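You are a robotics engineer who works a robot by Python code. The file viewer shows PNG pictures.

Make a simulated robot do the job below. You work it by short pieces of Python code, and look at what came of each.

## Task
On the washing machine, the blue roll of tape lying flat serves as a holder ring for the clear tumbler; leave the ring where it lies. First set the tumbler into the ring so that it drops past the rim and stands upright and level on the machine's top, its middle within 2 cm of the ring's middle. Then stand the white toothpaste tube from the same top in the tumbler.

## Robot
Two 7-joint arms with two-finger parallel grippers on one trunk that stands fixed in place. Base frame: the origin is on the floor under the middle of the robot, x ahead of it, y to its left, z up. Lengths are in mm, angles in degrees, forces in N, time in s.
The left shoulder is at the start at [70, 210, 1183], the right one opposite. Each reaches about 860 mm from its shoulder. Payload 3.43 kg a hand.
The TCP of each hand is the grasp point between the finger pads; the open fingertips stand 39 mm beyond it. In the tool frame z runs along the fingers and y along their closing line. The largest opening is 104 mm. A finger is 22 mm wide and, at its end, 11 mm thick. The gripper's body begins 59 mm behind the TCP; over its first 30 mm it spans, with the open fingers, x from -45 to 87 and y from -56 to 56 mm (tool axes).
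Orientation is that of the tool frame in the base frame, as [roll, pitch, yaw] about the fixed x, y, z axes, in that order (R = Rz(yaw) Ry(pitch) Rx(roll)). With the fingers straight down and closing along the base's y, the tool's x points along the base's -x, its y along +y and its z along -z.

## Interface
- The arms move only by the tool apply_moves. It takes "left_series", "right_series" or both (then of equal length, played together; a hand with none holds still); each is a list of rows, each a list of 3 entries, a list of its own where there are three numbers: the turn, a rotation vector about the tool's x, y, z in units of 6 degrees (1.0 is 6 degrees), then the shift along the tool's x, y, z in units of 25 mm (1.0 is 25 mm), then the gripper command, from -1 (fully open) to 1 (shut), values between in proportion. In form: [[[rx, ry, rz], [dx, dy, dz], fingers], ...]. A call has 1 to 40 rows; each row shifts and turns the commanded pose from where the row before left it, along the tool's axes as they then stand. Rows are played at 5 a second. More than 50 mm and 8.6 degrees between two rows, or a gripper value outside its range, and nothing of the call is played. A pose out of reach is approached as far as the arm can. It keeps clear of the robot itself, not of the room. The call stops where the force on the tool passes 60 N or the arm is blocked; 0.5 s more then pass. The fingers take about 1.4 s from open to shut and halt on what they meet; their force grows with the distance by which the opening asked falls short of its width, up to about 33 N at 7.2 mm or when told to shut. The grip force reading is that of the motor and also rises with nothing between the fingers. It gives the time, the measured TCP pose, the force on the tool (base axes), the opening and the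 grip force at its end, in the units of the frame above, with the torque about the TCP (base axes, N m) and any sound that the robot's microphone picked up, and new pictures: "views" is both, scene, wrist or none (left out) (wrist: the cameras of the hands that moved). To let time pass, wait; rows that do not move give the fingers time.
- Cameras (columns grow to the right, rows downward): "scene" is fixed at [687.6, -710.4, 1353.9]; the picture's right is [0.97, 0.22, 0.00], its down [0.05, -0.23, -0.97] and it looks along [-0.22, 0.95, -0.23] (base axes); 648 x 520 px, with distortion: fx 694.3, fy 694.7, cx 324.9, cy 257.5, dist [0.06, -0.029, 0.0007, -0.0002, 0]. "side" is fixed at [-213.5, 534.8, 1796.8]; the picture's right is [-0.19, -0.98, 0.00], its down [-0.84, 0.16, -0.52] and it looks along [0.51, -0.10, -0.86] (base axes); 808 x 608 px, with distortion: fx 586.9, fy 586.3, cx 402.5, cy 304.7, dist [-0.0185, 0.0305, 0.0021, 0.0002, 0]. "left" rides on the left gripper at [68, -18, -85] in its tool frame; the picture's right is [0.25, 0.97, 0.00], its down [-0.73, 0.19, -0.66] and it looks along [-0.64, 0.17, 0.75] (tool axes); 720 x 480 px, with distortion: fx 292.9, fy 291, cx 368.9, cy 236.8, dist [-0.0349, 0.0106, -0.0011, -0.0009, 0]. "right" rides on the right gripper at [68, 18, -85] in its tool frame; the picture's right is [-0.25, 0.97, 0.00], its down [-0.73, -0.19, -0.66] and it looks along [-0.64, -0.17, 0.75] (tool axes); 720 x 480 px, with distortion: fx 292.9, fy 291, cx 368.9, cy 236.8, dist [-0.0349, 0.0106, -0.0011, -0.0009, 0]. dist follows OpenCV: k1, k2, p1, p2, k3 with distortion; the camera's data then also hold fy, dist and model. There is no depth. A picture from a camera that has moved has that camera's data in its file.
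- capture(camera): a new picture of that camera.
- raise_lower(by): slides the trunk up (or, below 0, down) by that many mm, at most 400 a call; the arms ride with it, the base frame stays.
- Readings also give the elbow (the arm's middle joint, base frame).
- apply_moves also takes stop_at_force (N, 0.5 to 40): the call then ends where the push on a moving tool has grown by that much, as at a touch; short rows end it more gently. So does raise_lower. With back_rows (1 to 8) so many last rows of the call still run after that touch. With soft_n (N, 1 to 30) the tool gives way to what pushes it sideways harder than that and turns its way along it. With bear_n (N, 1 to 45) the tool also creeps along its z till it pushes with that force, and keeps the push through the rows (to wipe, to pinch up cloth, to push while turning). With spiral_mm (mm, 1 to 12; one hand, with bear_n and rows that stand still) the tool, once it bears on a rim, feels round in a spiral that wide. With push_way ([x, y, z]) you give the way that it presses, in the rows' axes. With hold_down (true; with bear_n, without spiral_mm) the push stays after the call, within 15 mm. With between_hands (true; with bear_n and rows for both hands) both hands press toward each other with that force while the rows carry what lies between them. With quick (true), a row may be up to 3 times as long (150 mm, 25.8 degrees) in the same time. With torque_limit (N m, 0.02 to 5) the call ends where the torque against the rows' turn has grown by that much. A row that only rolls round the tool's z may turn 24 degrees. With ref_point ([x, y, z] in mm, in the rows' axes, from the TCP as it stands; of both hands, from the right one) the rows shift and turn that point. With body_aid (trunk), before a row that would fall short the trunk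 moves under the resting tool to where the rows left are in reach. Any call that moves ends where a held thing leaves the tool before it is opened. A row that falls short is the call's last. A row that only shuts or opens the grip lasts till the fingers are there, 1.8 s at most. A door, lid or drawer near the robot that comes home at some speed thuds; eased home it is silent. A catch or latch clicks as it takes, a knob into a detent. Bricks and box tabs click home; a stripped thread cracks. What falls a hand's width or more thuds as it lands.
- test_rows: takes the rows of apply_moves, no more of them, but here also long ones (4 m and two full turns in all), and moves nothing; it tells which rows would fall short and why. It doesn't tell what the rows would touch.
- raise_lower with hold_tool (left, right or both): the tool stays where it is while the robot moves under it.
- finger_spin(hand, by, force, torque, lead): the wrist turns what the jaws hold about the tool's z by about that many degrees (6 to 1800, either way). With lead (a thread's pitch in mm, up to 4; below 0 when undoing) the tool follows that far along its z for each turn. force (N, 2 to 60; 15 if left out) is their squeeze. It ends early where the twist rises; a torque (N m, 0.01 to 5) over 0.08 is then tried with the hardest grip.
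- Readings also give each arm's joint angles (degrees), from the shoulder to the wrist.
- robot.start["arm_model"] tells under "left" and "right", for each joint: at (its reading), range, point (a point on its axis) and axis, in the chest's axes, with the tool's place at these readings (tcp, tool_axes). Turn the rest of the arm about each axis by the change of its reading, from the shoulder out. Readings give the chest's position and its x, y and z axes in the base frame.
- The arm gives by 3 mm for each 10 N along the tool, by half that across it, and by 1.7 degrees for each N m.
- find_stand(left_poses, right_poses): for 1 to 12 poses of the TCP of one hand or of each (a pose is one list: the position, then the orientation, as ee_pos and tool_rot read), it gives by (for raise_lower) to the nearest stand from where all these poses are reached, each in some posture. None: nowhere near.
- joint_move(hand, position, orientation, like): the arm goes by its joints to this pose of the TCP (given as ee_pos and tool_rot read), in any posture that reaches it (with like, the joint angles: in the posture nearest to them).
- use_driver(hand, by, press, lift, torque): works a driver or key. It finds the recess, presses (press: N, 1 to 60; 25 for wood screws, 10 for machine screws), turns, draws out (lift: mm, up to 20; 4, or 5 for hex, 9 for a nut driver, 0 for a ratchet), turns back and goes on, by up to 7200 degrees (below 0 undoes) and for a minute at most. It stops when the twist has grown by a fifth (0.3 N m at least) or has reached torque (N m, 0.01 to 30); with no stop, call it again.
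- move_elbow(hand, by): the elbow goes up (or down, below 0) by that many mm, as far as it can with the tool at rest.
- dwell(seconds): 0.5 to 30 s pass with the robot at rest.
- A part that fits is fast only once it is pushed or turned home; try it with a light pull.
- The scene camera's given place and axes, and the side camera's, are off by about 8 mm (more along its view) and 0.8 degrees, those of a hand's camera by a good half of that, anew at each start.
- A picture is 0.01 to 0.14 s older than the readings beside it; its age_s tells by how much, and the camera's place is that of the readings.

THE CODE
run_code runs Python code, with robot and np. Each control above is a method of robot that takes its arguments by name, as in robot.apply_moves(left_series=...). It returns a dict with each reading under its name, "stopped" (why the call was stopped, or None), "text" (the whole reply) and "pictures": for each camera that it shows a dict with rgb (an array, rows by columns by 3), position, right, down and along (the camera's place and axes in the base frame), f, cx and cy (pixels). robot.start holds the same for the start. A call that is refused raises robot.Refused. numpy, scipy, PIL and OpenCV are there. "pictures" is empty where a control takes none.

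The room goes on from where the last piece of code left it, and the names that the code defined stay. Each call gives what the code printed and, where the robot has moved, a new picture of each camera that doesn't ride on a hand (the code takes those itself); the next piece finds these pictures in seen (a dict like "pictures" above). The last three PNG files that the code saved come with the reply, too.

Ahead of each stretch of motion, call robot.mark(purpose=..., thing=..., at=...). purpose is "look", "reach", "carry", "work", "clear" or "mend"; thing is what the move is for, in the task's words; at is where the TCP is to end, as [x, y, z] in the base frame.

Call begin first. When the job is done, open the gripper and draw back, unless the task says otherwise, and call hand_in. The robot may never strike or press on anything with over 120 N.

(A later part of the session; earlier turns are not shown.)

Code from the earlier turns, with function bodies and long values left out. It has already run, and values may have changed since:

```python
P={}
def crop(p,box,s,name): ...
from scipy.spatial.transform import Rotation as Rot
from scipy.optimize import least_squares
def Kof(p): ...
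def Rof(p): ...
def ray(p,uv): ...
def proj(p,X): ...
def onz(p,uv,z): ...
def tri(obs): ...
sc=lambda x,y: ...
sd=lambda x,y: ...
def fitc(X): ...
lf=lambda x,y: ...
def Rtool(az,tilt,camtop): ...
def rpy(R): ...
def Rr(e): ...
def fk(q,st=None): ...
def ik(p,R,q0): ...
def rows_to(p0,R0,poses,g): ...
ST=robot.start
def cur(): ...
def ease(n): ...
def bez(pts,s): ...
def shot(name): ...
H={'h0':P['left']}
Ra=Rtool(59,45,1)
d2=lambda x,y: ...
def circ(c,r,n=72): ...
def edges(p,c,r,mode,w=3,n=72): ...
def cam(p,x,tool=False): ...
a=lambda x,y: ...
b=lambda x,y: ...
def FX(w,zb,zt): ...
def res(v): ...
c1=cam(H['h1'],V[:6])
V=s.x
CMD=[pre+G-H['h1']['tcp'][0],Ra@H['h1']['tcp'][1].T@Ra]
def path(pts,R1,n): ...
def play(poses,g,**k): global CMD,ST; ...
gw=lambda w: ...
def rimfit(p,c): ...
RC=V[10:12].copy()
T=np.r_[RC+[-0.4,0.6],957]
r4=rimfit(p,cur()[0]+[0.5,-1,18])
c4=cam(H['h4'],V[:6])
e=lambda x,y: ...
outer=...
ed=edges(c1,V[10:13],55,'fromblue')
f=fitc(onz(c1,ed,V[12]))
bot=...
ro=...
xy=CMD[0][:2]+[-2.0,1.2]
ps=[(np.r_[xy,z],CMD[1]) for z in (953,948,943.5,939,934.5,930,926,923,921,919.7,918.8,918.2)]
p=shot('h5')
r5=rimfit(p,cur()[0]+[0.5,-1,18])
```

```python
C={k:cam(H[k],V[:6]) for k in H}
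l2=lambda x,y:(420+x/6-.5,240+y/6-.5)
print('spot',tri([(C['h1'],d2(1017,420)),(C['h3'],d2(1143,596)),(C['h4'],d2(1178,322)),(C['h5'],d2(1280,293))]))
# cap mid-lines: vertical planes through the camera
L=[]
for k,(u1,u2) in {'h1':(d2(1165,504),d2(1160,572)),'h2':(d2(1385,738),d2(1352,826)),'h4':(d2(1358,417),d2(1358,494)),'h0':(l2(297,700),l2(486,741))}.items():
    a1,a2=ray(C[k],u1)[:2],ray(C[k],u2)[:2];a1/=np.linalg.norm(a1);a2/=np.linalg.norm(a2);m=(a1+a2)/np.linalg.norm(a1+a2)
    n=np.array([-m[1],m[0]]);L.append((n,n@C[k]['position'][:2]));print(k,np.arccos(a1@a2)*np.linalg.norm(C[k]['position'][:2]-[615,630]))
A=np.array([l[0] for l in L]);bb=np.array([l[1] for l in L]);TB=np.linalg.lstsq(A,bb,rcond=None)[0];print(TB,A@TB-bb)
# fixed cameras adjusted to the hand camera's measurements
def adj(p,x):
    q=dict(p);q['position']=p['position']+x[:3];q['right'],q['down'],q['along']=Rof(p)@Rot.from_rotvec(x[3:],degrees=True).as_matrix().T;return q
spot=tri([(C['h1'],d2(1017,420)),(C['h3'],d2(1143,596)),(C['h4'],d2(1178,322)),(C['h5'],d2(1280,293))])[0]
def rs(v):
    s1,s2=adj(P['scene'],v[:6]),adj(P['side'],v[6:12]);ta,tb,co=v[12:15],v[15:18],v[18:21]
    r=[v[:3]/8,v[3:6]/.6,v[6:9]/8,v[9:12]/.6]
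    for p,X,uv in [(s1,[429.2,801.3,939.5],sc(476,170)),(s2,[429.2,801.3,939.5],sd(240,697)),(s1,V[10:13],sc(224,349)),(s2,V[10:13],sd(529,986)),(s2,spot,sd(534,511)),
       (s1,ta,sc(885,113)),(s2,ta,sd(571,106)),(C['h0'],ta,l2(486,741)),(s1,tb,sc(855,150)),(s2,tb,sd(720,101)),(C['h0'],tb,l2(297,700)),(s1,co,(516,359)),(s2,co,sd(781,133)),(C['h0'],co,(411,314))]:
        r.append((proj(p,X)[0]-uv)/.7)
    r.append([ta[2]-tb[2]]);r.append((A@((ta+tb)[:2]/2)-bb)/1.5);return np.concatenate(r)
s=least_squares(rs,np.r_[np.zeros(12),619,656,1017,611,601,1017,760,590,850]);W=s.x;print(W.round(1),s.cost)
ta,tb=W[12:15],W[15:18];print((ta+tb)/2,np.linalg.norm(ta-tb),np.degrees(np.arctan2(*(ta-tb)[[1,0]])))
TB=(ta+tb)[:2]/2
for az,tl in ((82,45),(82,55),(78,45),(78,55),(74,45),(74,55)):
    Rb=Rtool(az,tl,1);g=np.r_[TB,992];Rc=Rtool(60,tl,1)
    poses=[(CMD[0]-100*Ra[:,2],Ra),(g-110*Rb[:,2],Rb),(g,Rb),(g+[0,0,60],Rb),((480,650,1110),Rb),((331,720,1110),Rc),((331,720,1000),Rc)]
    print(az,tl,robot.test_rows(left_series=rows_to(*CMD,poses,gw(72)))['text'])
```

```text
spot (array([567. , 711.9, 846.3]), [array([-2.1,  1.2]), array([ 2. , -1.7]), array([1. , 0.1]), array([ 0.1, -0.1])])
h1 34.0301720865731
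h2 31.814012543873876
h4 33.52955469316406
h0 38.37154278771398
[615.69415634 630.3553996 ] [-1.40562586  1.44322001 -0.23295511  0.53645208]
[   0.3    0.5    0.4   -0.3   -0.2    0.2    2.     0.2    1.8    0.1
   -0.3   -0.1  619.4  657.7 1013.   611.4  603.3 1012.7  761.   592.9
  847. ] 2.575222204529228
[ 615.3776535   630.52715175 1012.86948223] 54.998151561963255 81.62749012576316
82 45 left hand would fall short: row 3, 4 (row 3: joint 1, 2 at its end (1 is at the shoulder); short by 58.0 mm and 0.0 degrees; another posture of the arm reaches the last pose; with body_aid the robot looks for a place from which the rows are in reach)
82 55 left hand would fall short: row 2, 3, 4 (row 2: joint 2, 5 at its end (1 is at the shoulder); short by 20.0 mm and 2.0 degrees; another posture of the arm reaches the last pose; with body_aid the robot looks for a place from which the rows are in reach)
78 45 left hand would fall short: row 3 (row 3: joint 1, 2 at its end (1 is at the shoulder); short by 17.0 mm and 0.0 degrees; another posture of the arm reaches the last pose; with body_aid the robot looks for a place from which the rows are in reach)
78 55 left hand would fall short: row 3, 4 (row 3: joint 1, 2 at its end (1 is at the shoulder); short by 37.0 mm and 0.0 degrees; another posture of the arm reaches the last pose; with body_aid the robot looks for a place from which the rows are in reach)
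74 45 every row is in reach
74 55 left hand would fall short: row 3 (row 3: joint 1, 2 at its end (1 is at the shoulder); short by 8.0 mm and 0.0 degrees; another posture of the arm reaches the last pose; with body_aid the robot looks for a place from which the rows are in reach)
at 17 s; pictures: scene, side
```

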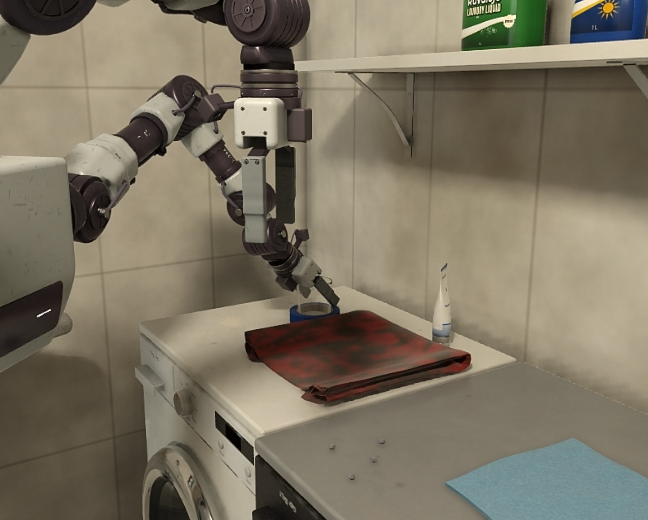

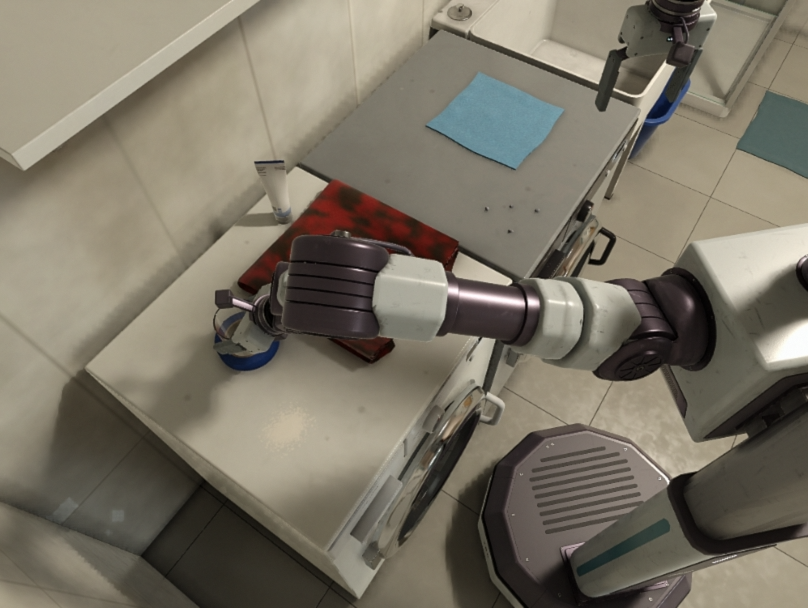

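```python
Rb=Rtool(74,45,1);hb=np.array([np.cos(np.radians(74)),np.sin(np.radians(74)),0])
Gt=np.r_[TB,984]-5*hb;pre2=Gt-105*Rb[:,2]
out=CMD[0]-90*Ra[:,2]+[0,0,12]
robot.mark(purpose='clear',thing='clear tumbler',at=out.tolist())
ps=[tuple(CMD)]*4+path([out],CMD[1],7)
play(ps,[gw(86),gw(96)]+[-1]*9);p=shot('h6')
print('rim',rimfit(p,[331,720,939]))
assert not ST['stopped']
ps=path([out+[40,-50,50],pre2+[-70,-15,15],pre2],Rb,15)
gs=[gw(w) for w in np.r_[104,104,np.linspace(100,60,11),60,60]]
t=robot.test_rows(left_series=rows_to(*CMD,ps+[(Gt,Rb),(Gt+[0,0,60],Rb)],gs+[gw(60)]*2));print(t['text'])
if 'every row' in t['text']:
    robot.mark(purpose='reach',thing='white toothpaste tube',at=pre2.tolist())
    play(ps,gs);shot('h7')
```

```text
stopped None cmd [296.1 667.2 993.8]
clock: 20.2
left_ee_pos: [296.4, 666.9, 994.3]
left_tool_rot: [179.9, -44.9, 59.2]
left_ft_force: [0.5, 0.3, 0.2]
left_moment: [0.02, 0.0, 0.0]
left_gripper_width: 103.9
left_gripper_force: 0.1
left_joint angles: [0.2, 131.6, -55.5, 122.9, -15.5, -31.1, -14.2]
left_elbow: [89.7, 492.9, 1401.4]
left joints allow a turn about the tool's z of: [160.0, -190.0]
trunk travel left (down, up): [-678.0, 262.0]
chest position: [3.0, 3.5, 1182.6]
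rim [330.3539427  719.5623196  939.88972737]
every row is in reach
stopped None cmd [ 593.5  554.4 1058.2]
clock: 23.6
left_ee_pos: [593.5, 552.1, 1059.3]
left_tool_rot: [179.7, -45.1, 74.1]
left_ft_force: [-1.1, 0.3, -0.6]
left_moment: [-0.01, -0.01, 0.02]
left_gripper_width: 59.9
left_gripper_force: 0.2
left_joint angles: [-53.3, 146.3, 25.3, 76.4, -69.8, -4.8, 16.9]
left_elbow: [331.3, 396.0, 1343.8]
left joints allow a turn about the tool's z of: [180.0, -160.0]
trunk travel left (down, up): [-678.0, 262.0]
chest position: [3.8, 2.5, 1182.8]
at 24 s; pictures: scene, side, h6.png, h7.png
```

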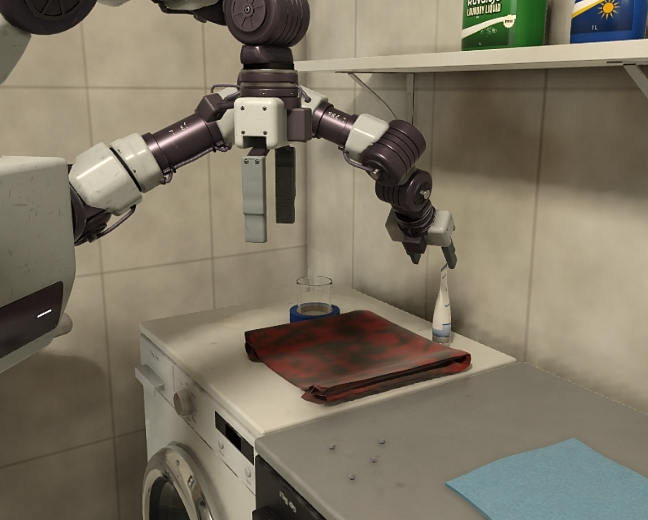

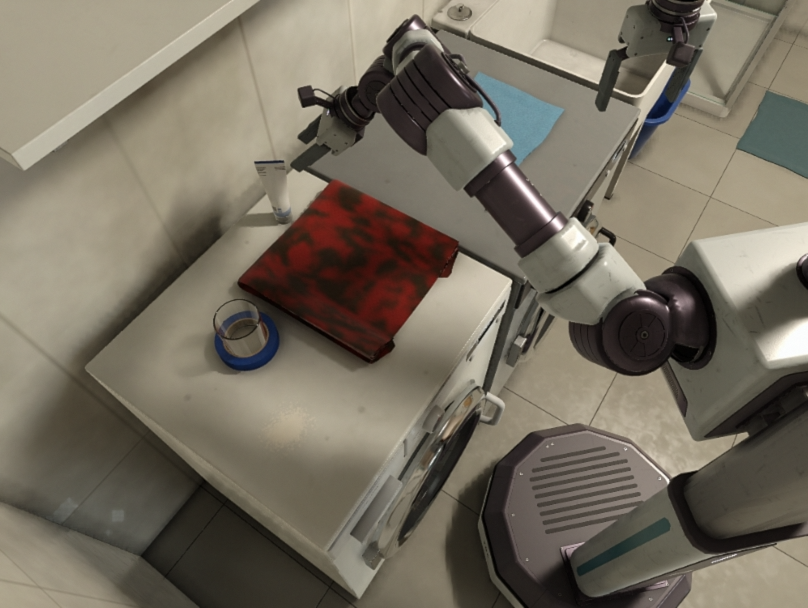

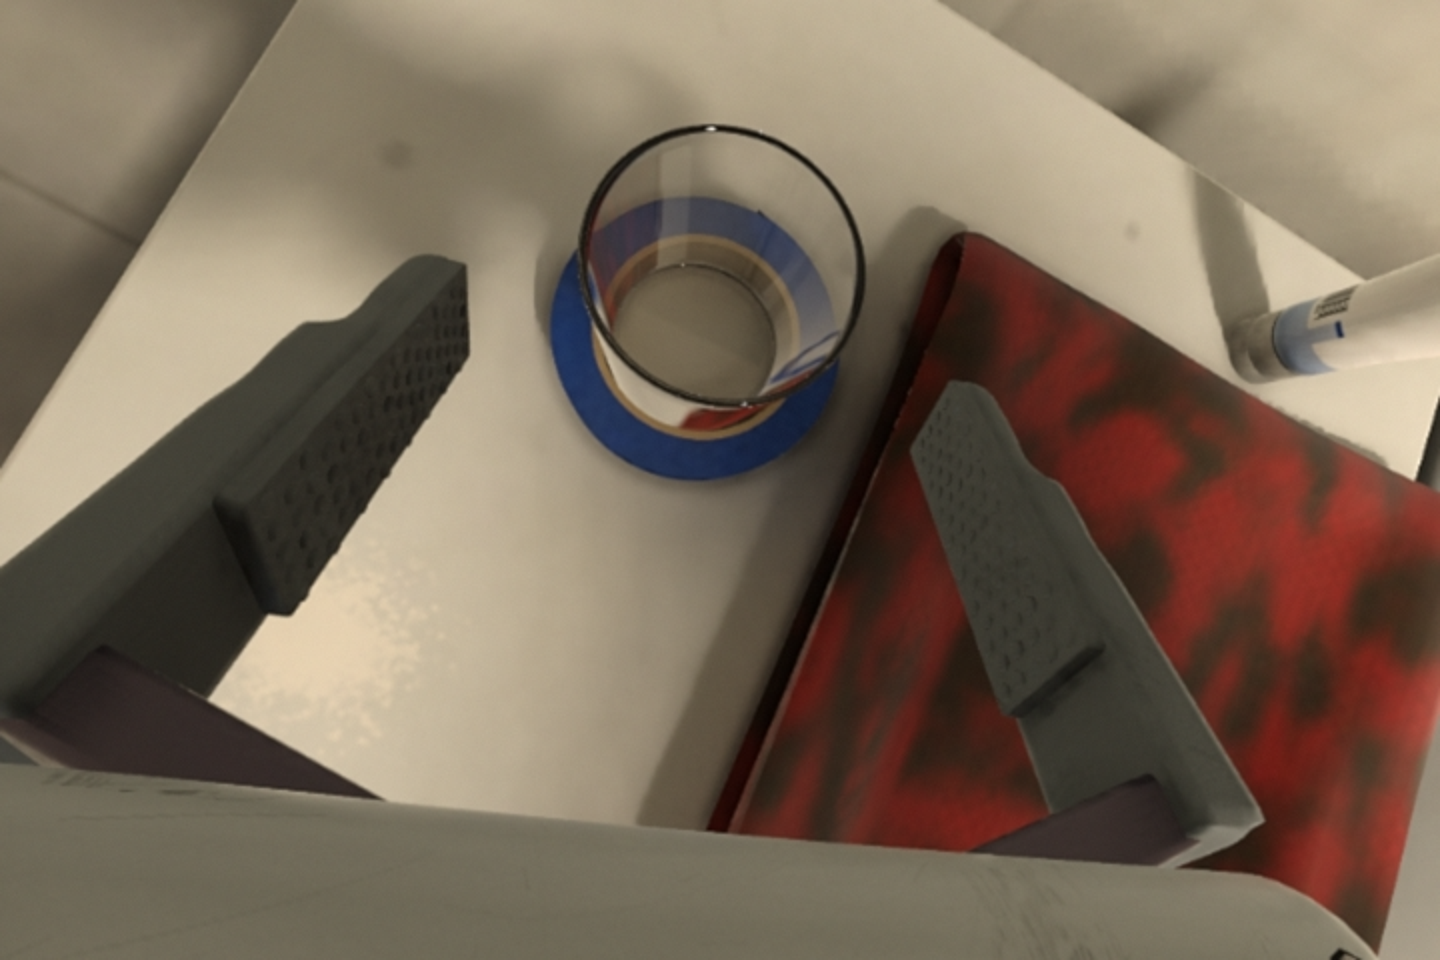

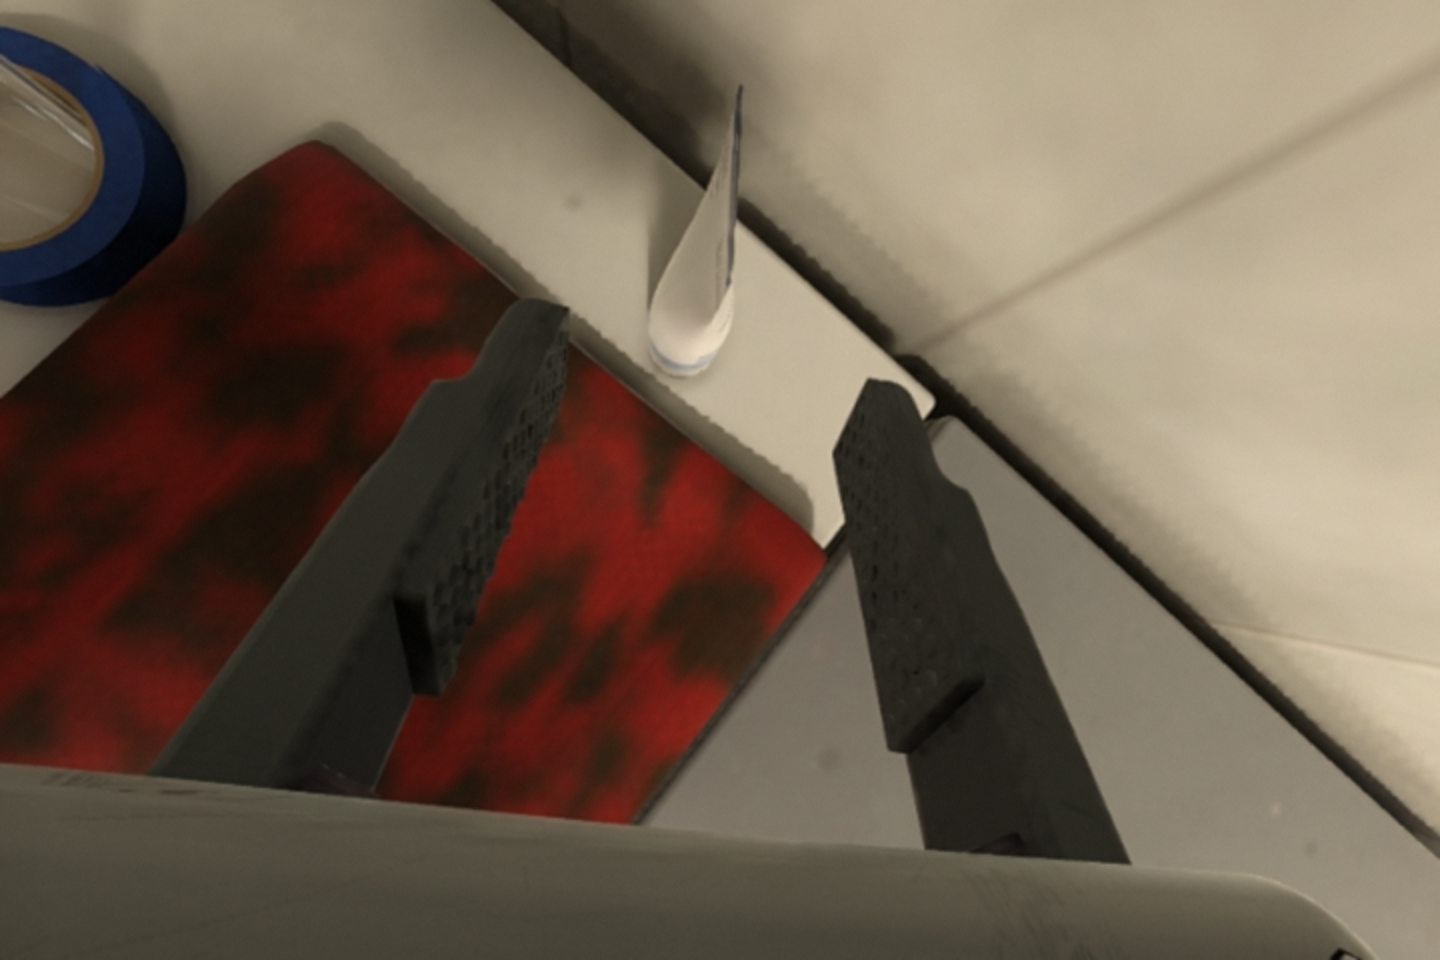

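```python
c7=cam(H['h7'],V[:6]);E=onz(c7,[d2(741,85),d2(729,285)],1013);print(E,E.mean(0),np.linalg.norm(E[0]-E[1]),np.degrees(np.arctan2(*(E[0]-E[1])[[1,0]])))
TB2=E.mean(0)[:2];assert np.linalg.norm(TB2-TB)<5
TB=(TB+2*TB2)/3
for az in (78,76,74):
    Rb=Rtool(az,45,1);hb=np.array([np.cos(np.radians(az)),np.sin(np.radians(az)),0]);Gt=np.r_[TB,984]-5*hb
    ps=path([Gt+[0,1,-1]],Rb,9);gs=[gw(w) for w in np.linspace(60,46,9)]
    t=robot.test_rows(left_series=rows_to(*CMD,ps+[(Gt+[0,0,20],Rb),(Gt+[-10,0,60],Rb)],gs+[gs[-1]]*2));print(az,t['text'])
    if 'every row' in t['text']:
        robot.mark(purpose='reach',thing='white toothpaste tube',at=Gt.tolist())
        play(ps,gs);shot('h8');print(Gt);break
```

```text
[[ 619.24938443  657.57596595 1013.        ]
 [ 610.82221174  603.26683641 1013.        ]] [ 615.03579809  630.42140118 1013.        ] 54.95906468694347 81.17972967832863
78 left hand would fall short: row 8 (row 8: joint 1, 2 at its end (1 is at the shoulder); short by 11.0 mm and 1.0 degrees; another posture of the arm reaches the last pose; with body_aid the robot looks for a place from which the rows are in reach)
76 left hand would fall short: row 9 (row 9: joint 1, 2 at its end (1 is at the shoulder); short by 5.0 mm and 0.0 degrees; another posture of the arm reaches the last pose; with body_aid the robot looks for a place from which the rows are in reach)
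74 every row is in reach
stopped None cmd [613.8 626.7 983. ]
clock: 25.9
left_ee_pos: [614.4, 624.9, 984.3]
left_tool_rot: [179.7, -45.0, 74.3]
left_ft_force: [0.1, 0.6, -0.1]
left_moment: [0.0, -0.02, 0.02]
left_gripper_width: 47.4
left_gripper_force: 0.0
left_joint angles: [-65.5, 146.3, 15.5, 60.3, -53.0, 0.9, 12.7]
left_elbow: [354.0, 401.8, 1279.5]
left joints allow a turn about the tool's z of: [180.0, -160.0]
trunk travel left (down, up): [-678.0, 262.0]
chest position: [5.9, 2.8, 1181.7]
[613.77156311 625.65034289 984.        ]
at 26 s; pictures: scene, side, h8.png
```

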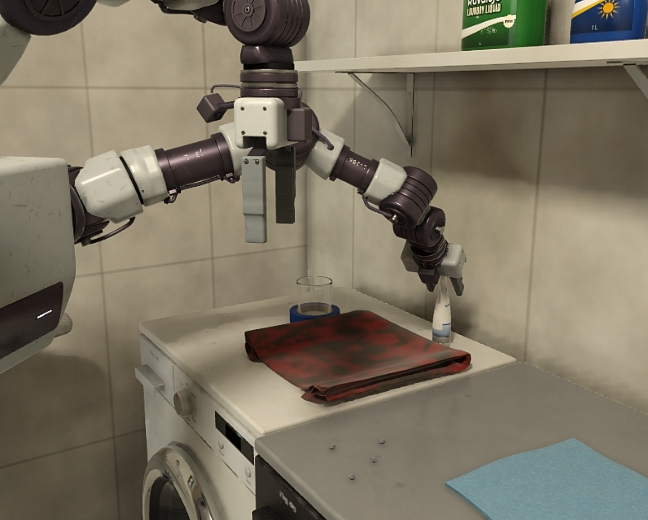

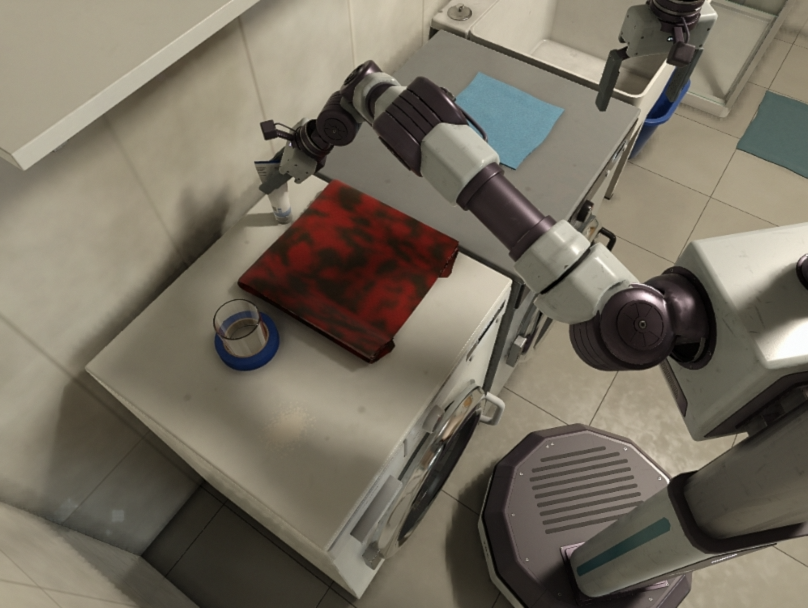

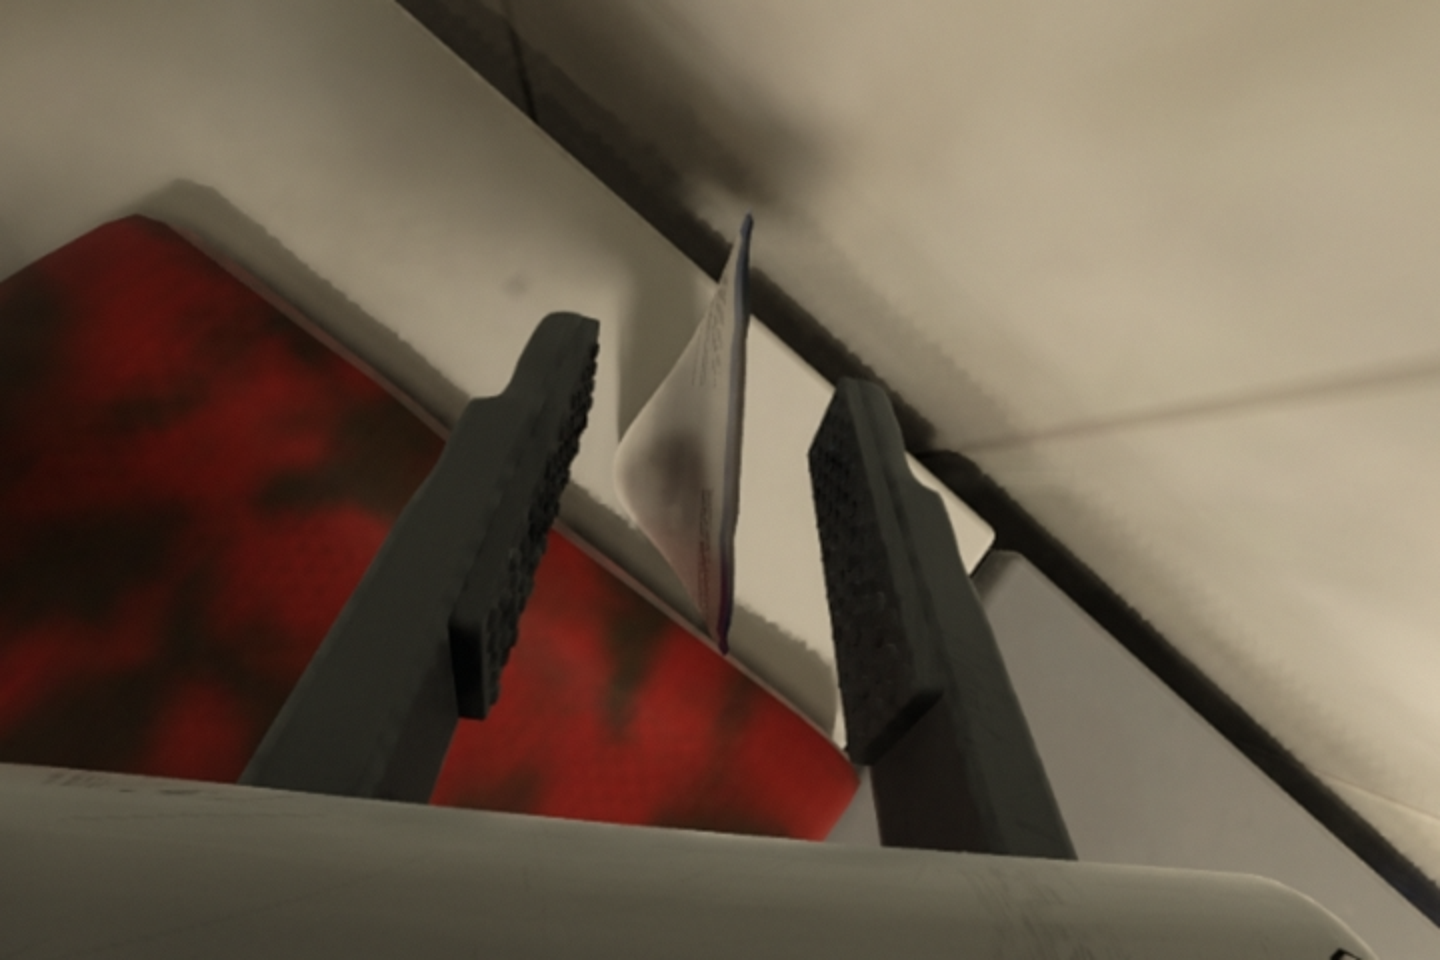

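```python
c8=cam(H['h8'],V[:6]);E=onz(c8,[d2(749,214),d2(724,653)],1013);print(E.mean(0),cur()[1].T@(E.mean(0)-cur()[0]))
robot.mark(purpose='reach',thing='white toothpaste tube',at=Gt.tolist())
play([tuple(CMD)]*7,[gw(w) for w in (38,30,24,19,14,14,14)]);shot('h9')
crop(robot.capture(camera='scene')['pictures']['scene'],(390,220,500,360),7,'c1.png')
crop(robot.capture(camera='side')['pictures']['side'],(230,110,350,240),7,'c2.png')
```

```text
[ 615.23113806  629.24038558 1013.        ] [ 23.40761012  -0.28441986 -17.18204386]
stopped None cmd [613.8 626.7 983. ]
clock: 28.5
left_ee_pos: [613.9, 624.4, 983.9]
left_tool_rot: [179.8, -45.1, 74.1]
left_ft_force: [0.7, 0.2, -0.3]
left_mean force: [-0.09, -0.08, 0.21]
left_moment: [-0.01, 0.0, -0.04]
left_gripper_width: 16.8
left_gripper_force: 9.2
left_joint angles: [-65.4, 146.3, 15.5, 60.7, -53.2, 0.5, 12.9]
left_elbow: [358.7, 402.0, 1279.9]
left joints allow a turn about the tool's z of: [180.0, -160.0]
trunk travel left (down, up): [-678.0, 262.0]
chest position: [6.0, 2.9, 1181.7]
at 29 s; pictures: scene, side, h9.png, c1.png, c2.png
```

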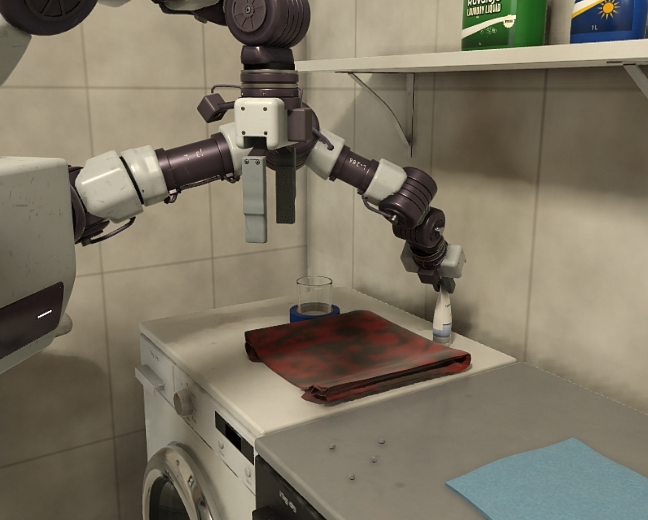

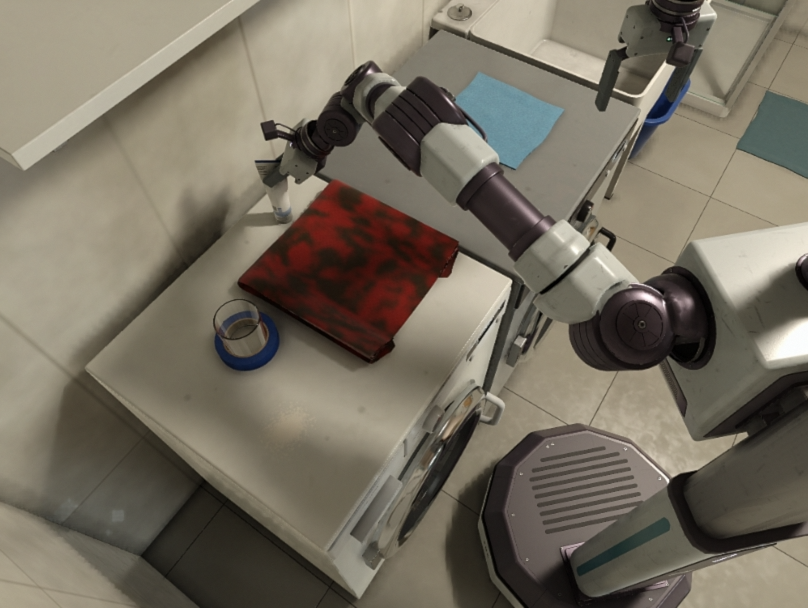

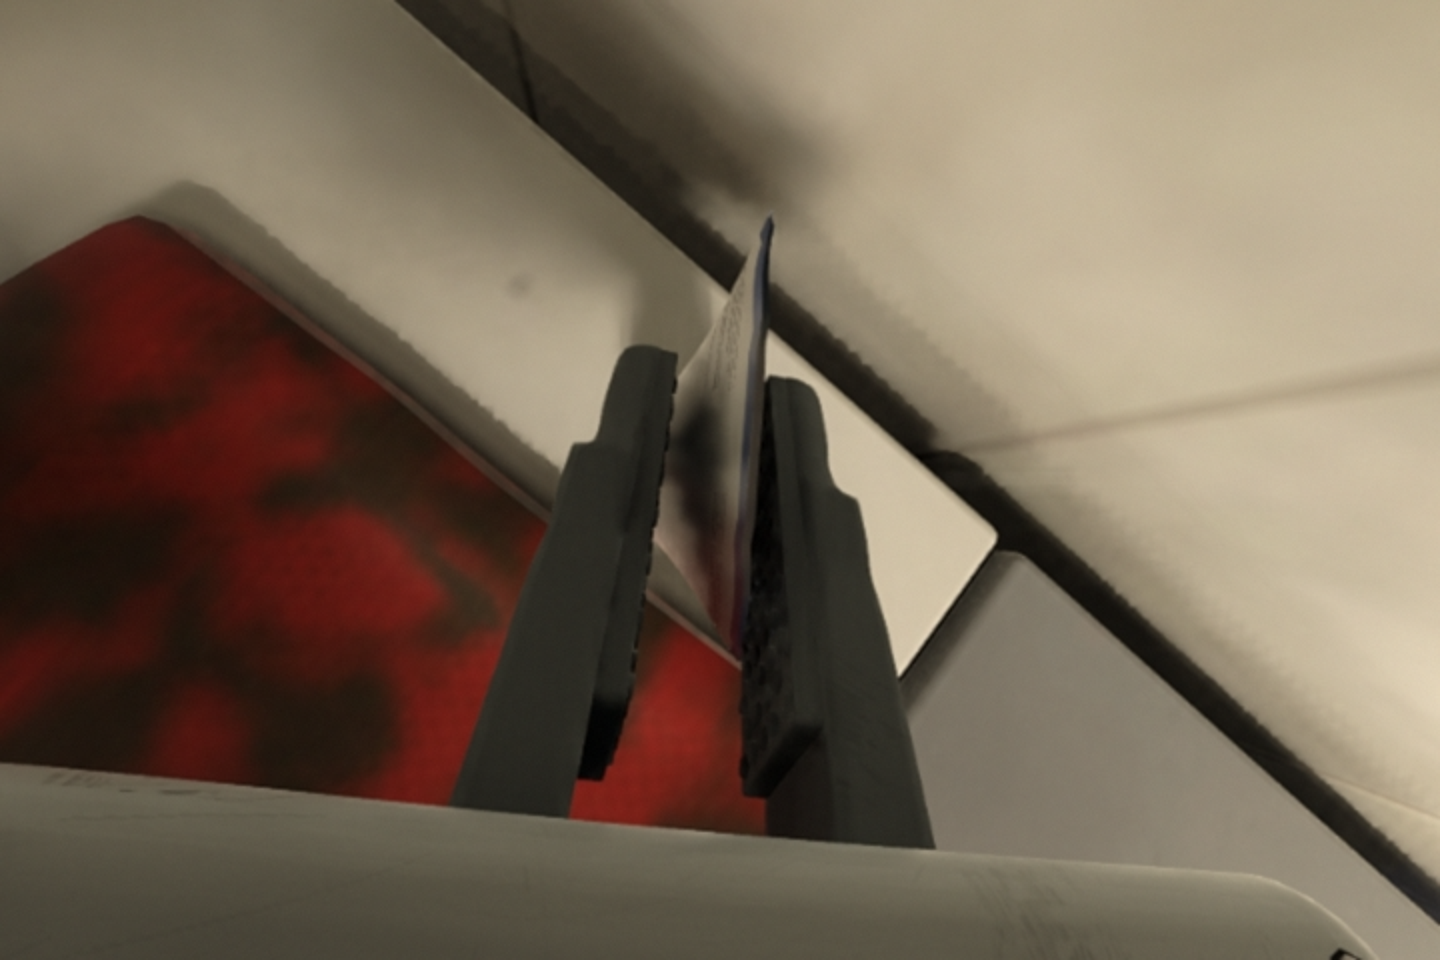

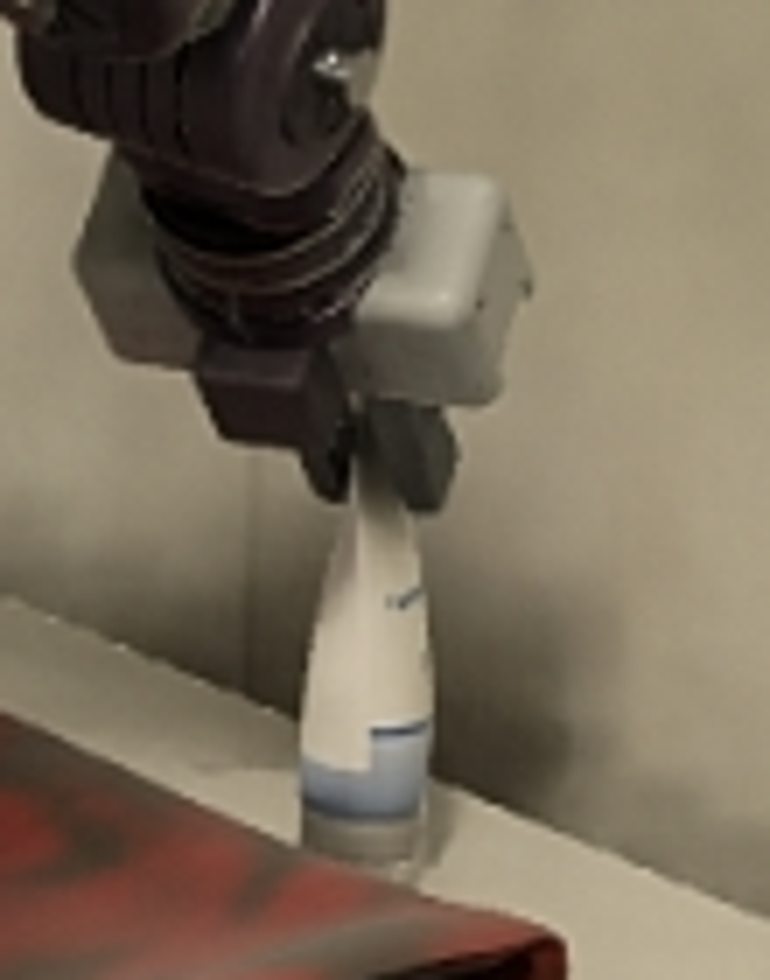

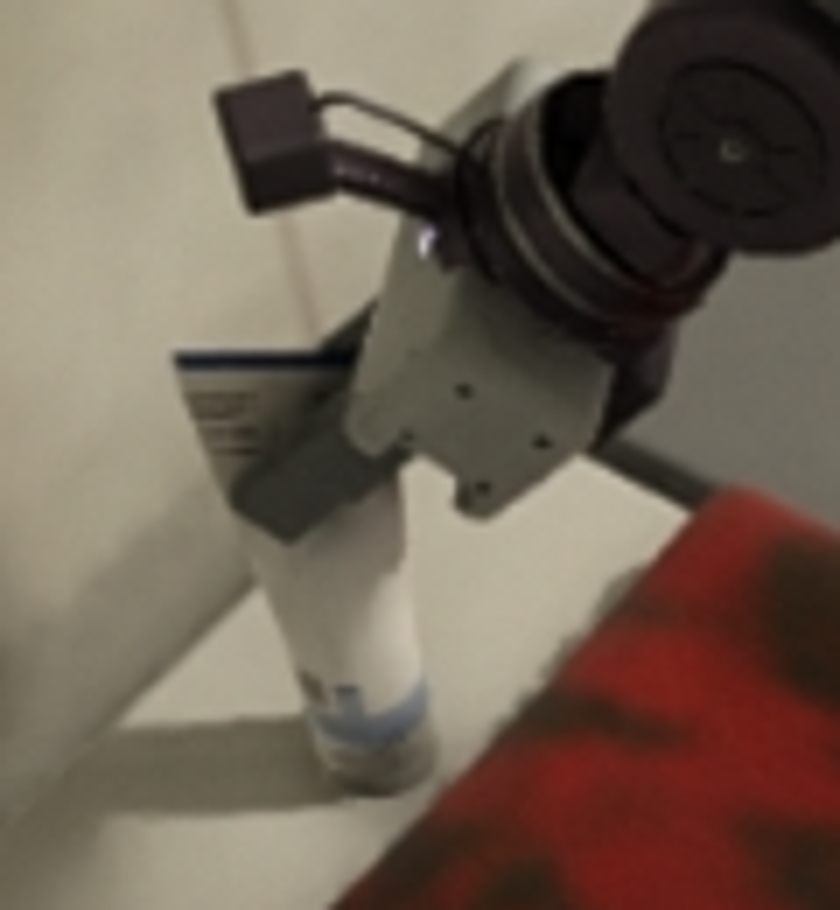

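```python
TC=np.array([330.5,719.7]);T2=np.r_[TC,1098]-5*hb
ps=[tuple(CMD)]*2+path([CMD[0]+[0,0,80],CMD[0]+[-10,0,135],T2+[40,-12,25],T2],CMD[1],21)
t=robot.test_rows(left_series=rows_to(*CMD,ps+[(T2-[0,0,112],Rb)],gw(10.5)));print(t['text'])
if 'every row' in t['text']:
    robot.mark(purpose='carry',thing='white toothpaste tube',at=T2.tolist())
    play(ps,gw(10.5));shot('h10')
    S1=robot.capture(camera='scene')['pictures']['scene'];S2=robot.capture(camera='side')['pictures']['side']
    crop(S1,(260,190,370,330),7,'c1.png');crop(S2,(160,240,300,380),7,'c2.png')
```

```text
every row is in reach
stopped None cmd [ 329.1  714.9 1098. ]
clock: 33.9
left_ee_pos: [329.1, 714.2, 1098.5]
left_tool_rot: [-180.0, -44.9, 74.1]
left_ft_force: [-0.4, -0.4, -1.2]
left_moment: [0.01, -0.03, -0.02]
left_gripper_width: 16.2
left_gripper_force: 19.8
left_joint angles: [14.8, 119.8, -24.1, 105.4, -69.4, -19.1, -6.9]
left_elbow: [56.0, 523.0, 1351.5]
left joints allow a turn about the tool's z of: [180.0, -180.0]
trunk travel left (down, up): [-678.0, 262.0]
chest position: [3.9, 4.4, 1182.1]
at 34 s; pictures: scene, side, h10.png, c1.png, c2.png
```

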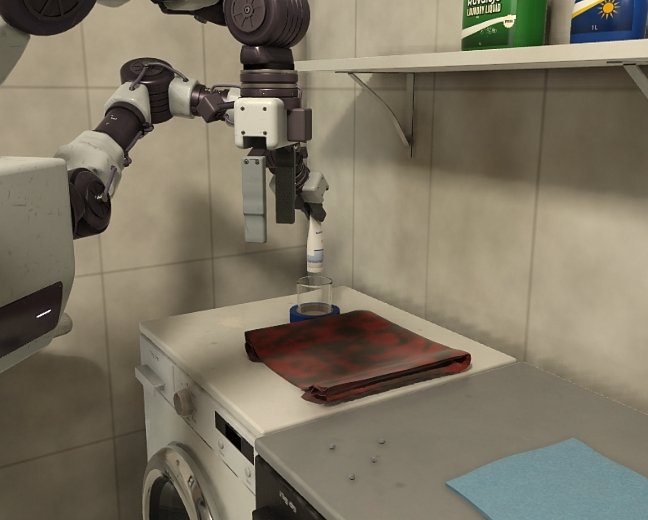

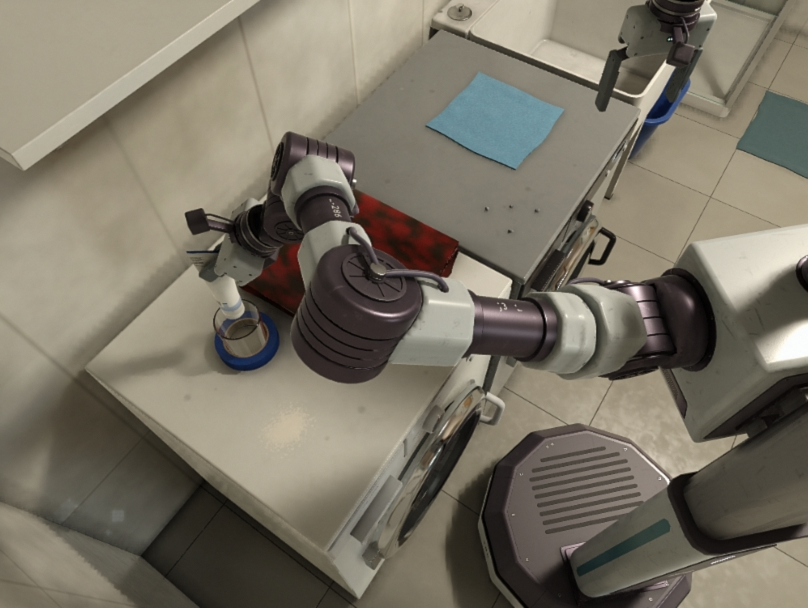

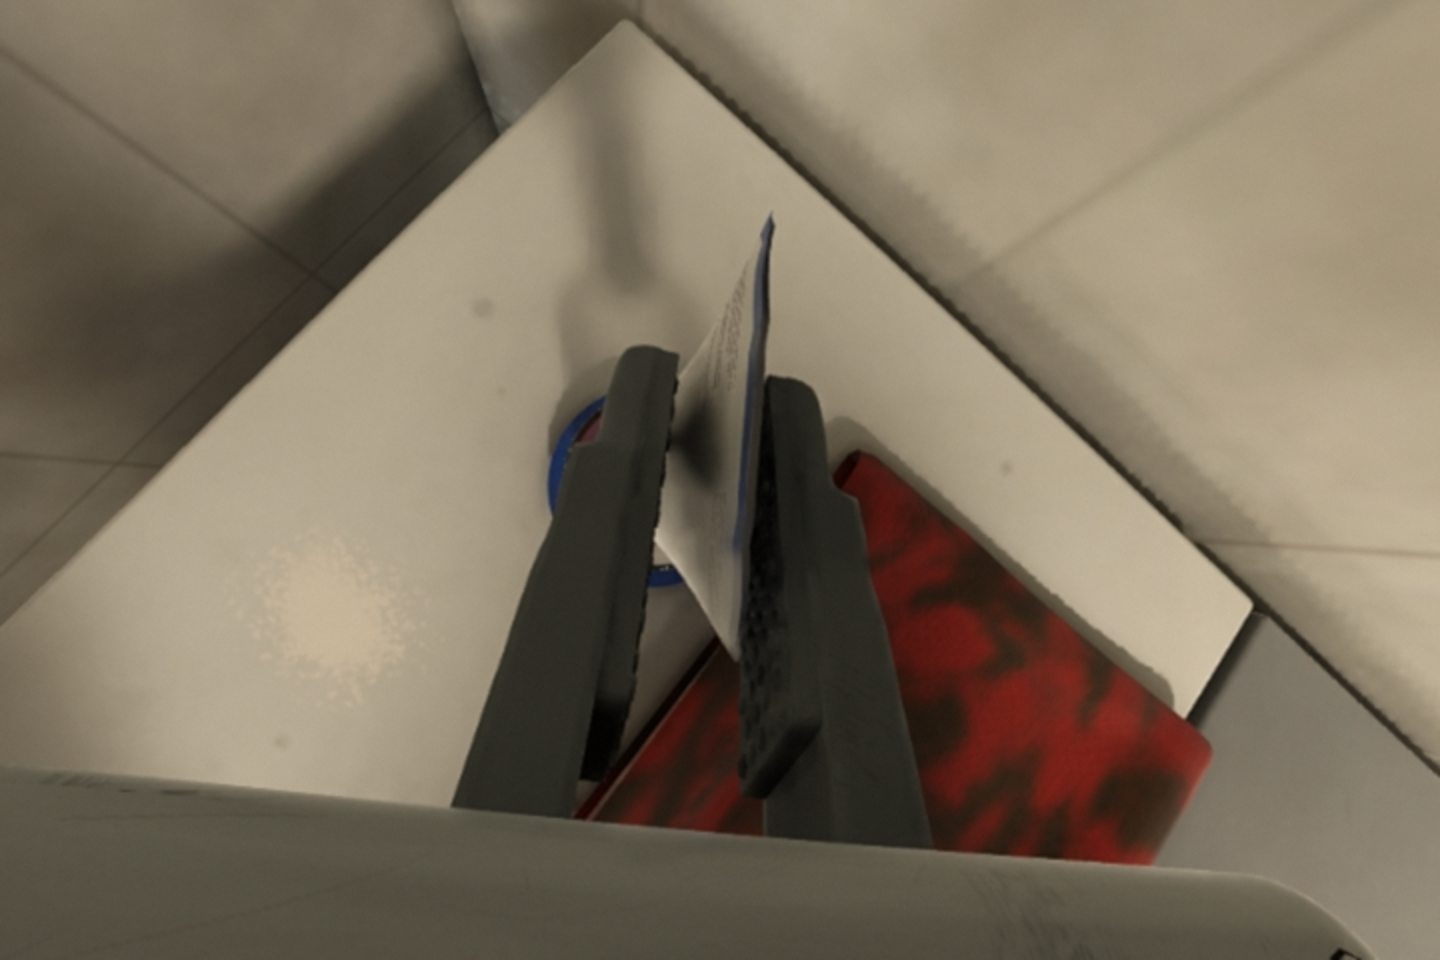

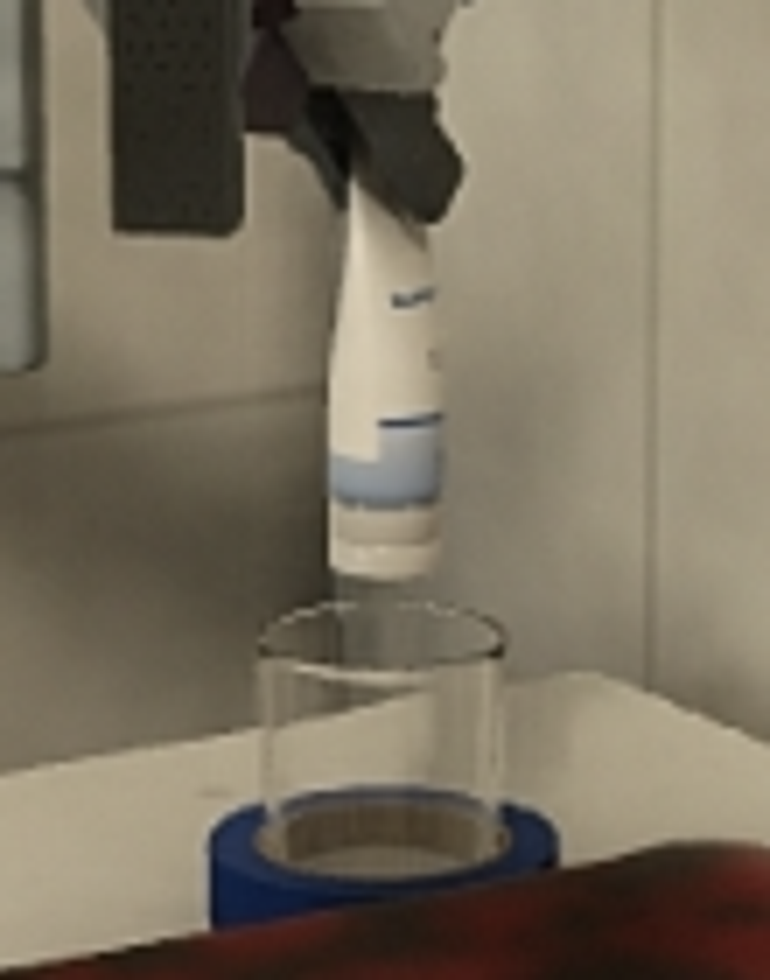

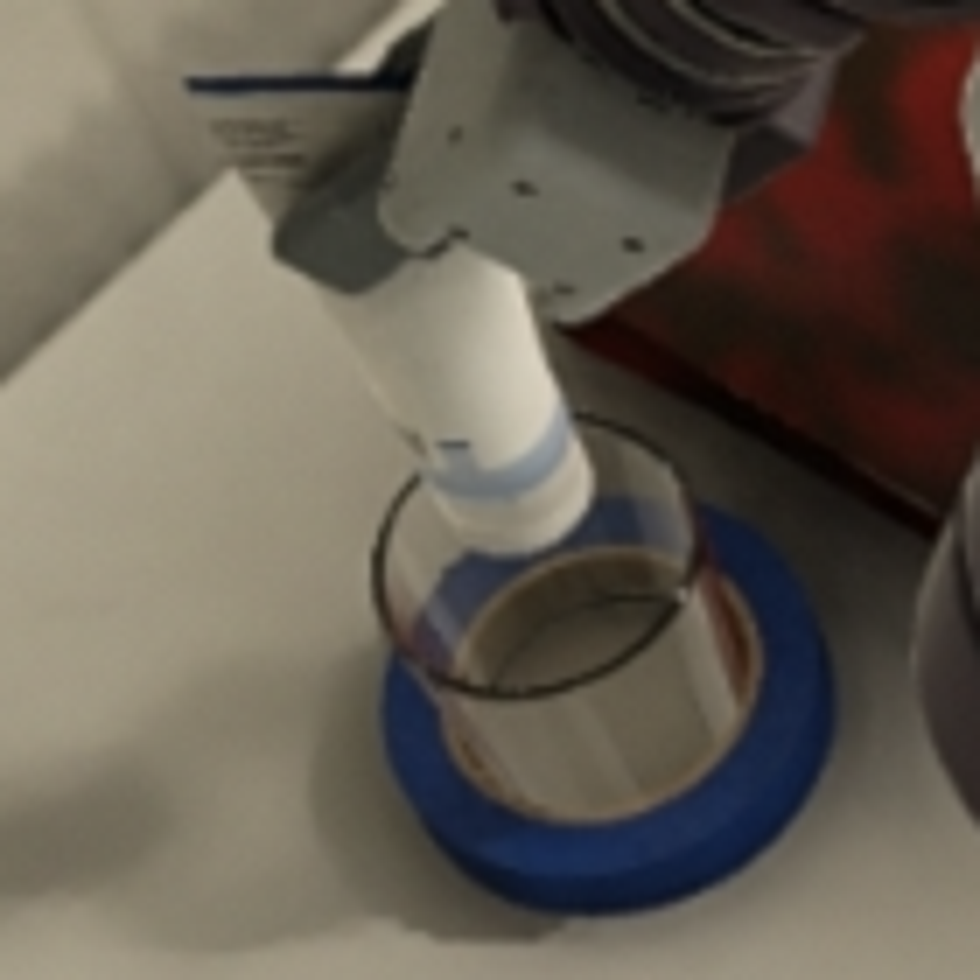

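```python
xy=CMD[0][:2].copy()
robot.mark(purpose='carry',thing='white toothpaste tube',at=[*xy,989.])
play(path([np.r_[xy,1002]],CMD[1],8),gw(10.5))
assert not ST['stopped']
play([(np.r_[xy,z],CMD[1]) for z in [999.5,997.5,996]+list(np.arange(995,983.5,-1))],gw(10.5),stop_at_force=2)
shot('h11');S1=robot.capture(camera='scene')['pictures']['scene'];S2=robot.capture(camera='side')['pictures']['side']
crop(S1,(260,210,370,340),7,'c1.png');crop(S2,(160,240,300,380),7,'c2.png')
```

```text
stopped None cmd [ 329.1  714.9 1002. ]
clock: 35.7
left_ee_pos: [328.2, 713.5, 1003.3]
left_tool_rot: [-180.0, -45.0, 74.1]
left_ft_force: [0.0, -1.0, -1.8]
left_moment: [0.01, -0.03, 0.02]
left_gripper_width: 16.2
left_gripper_force: 19.5
left_joint angles: [13.9, 111.6, -33.2, 107.2, -62.7, -30.3, -5.0]
left_elbow: [68.2, 548.3, 1298.0]
left joints allow a turn about the tool's z of: [190.0, -180.0]
trunk travel left (down, up): [-678.0, 262.0]
chest position: [3.9, 4.6, 1182.1]
stopped stopped in row 6 (left hand): the force on the tool changed by as much as was asked; the commanded pose now lies on the row's line, as far along as the tool got cmd [329.2 714.2 995.2]
clock: 37.5
left_ee_pos: [329.2, 714.2, 995.2]
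left_tool_rot: [179.9, -44.9, 73.9]
left_ft_force: [-0.2, 0.1, -1.0]
left_moment: [0.0, 0.01, 0.01]
left_gripper_width: 16.2
left_gripper_force: 19.6
left_joint angles: [13.5, 110.6, -33.8, 106.6, -61.8, -31.1, -5.6]
left_elbow: [68.4, 546.4, 1294.4]
left joints allow a turn about the tool's z of: [190.0, -180.0]
trunk travel left (down, up): [-677.0, 263.0]
chest position: [4.0, 4.5, 1182.1]
stopped in row 6 (left hand): the force on the tool changed by as much as was asked; the commanded pose now lies on the row's line, as far along as the tool got
at 37 s; pictures: scene, side, h11.png, c1.png, c2.png
```

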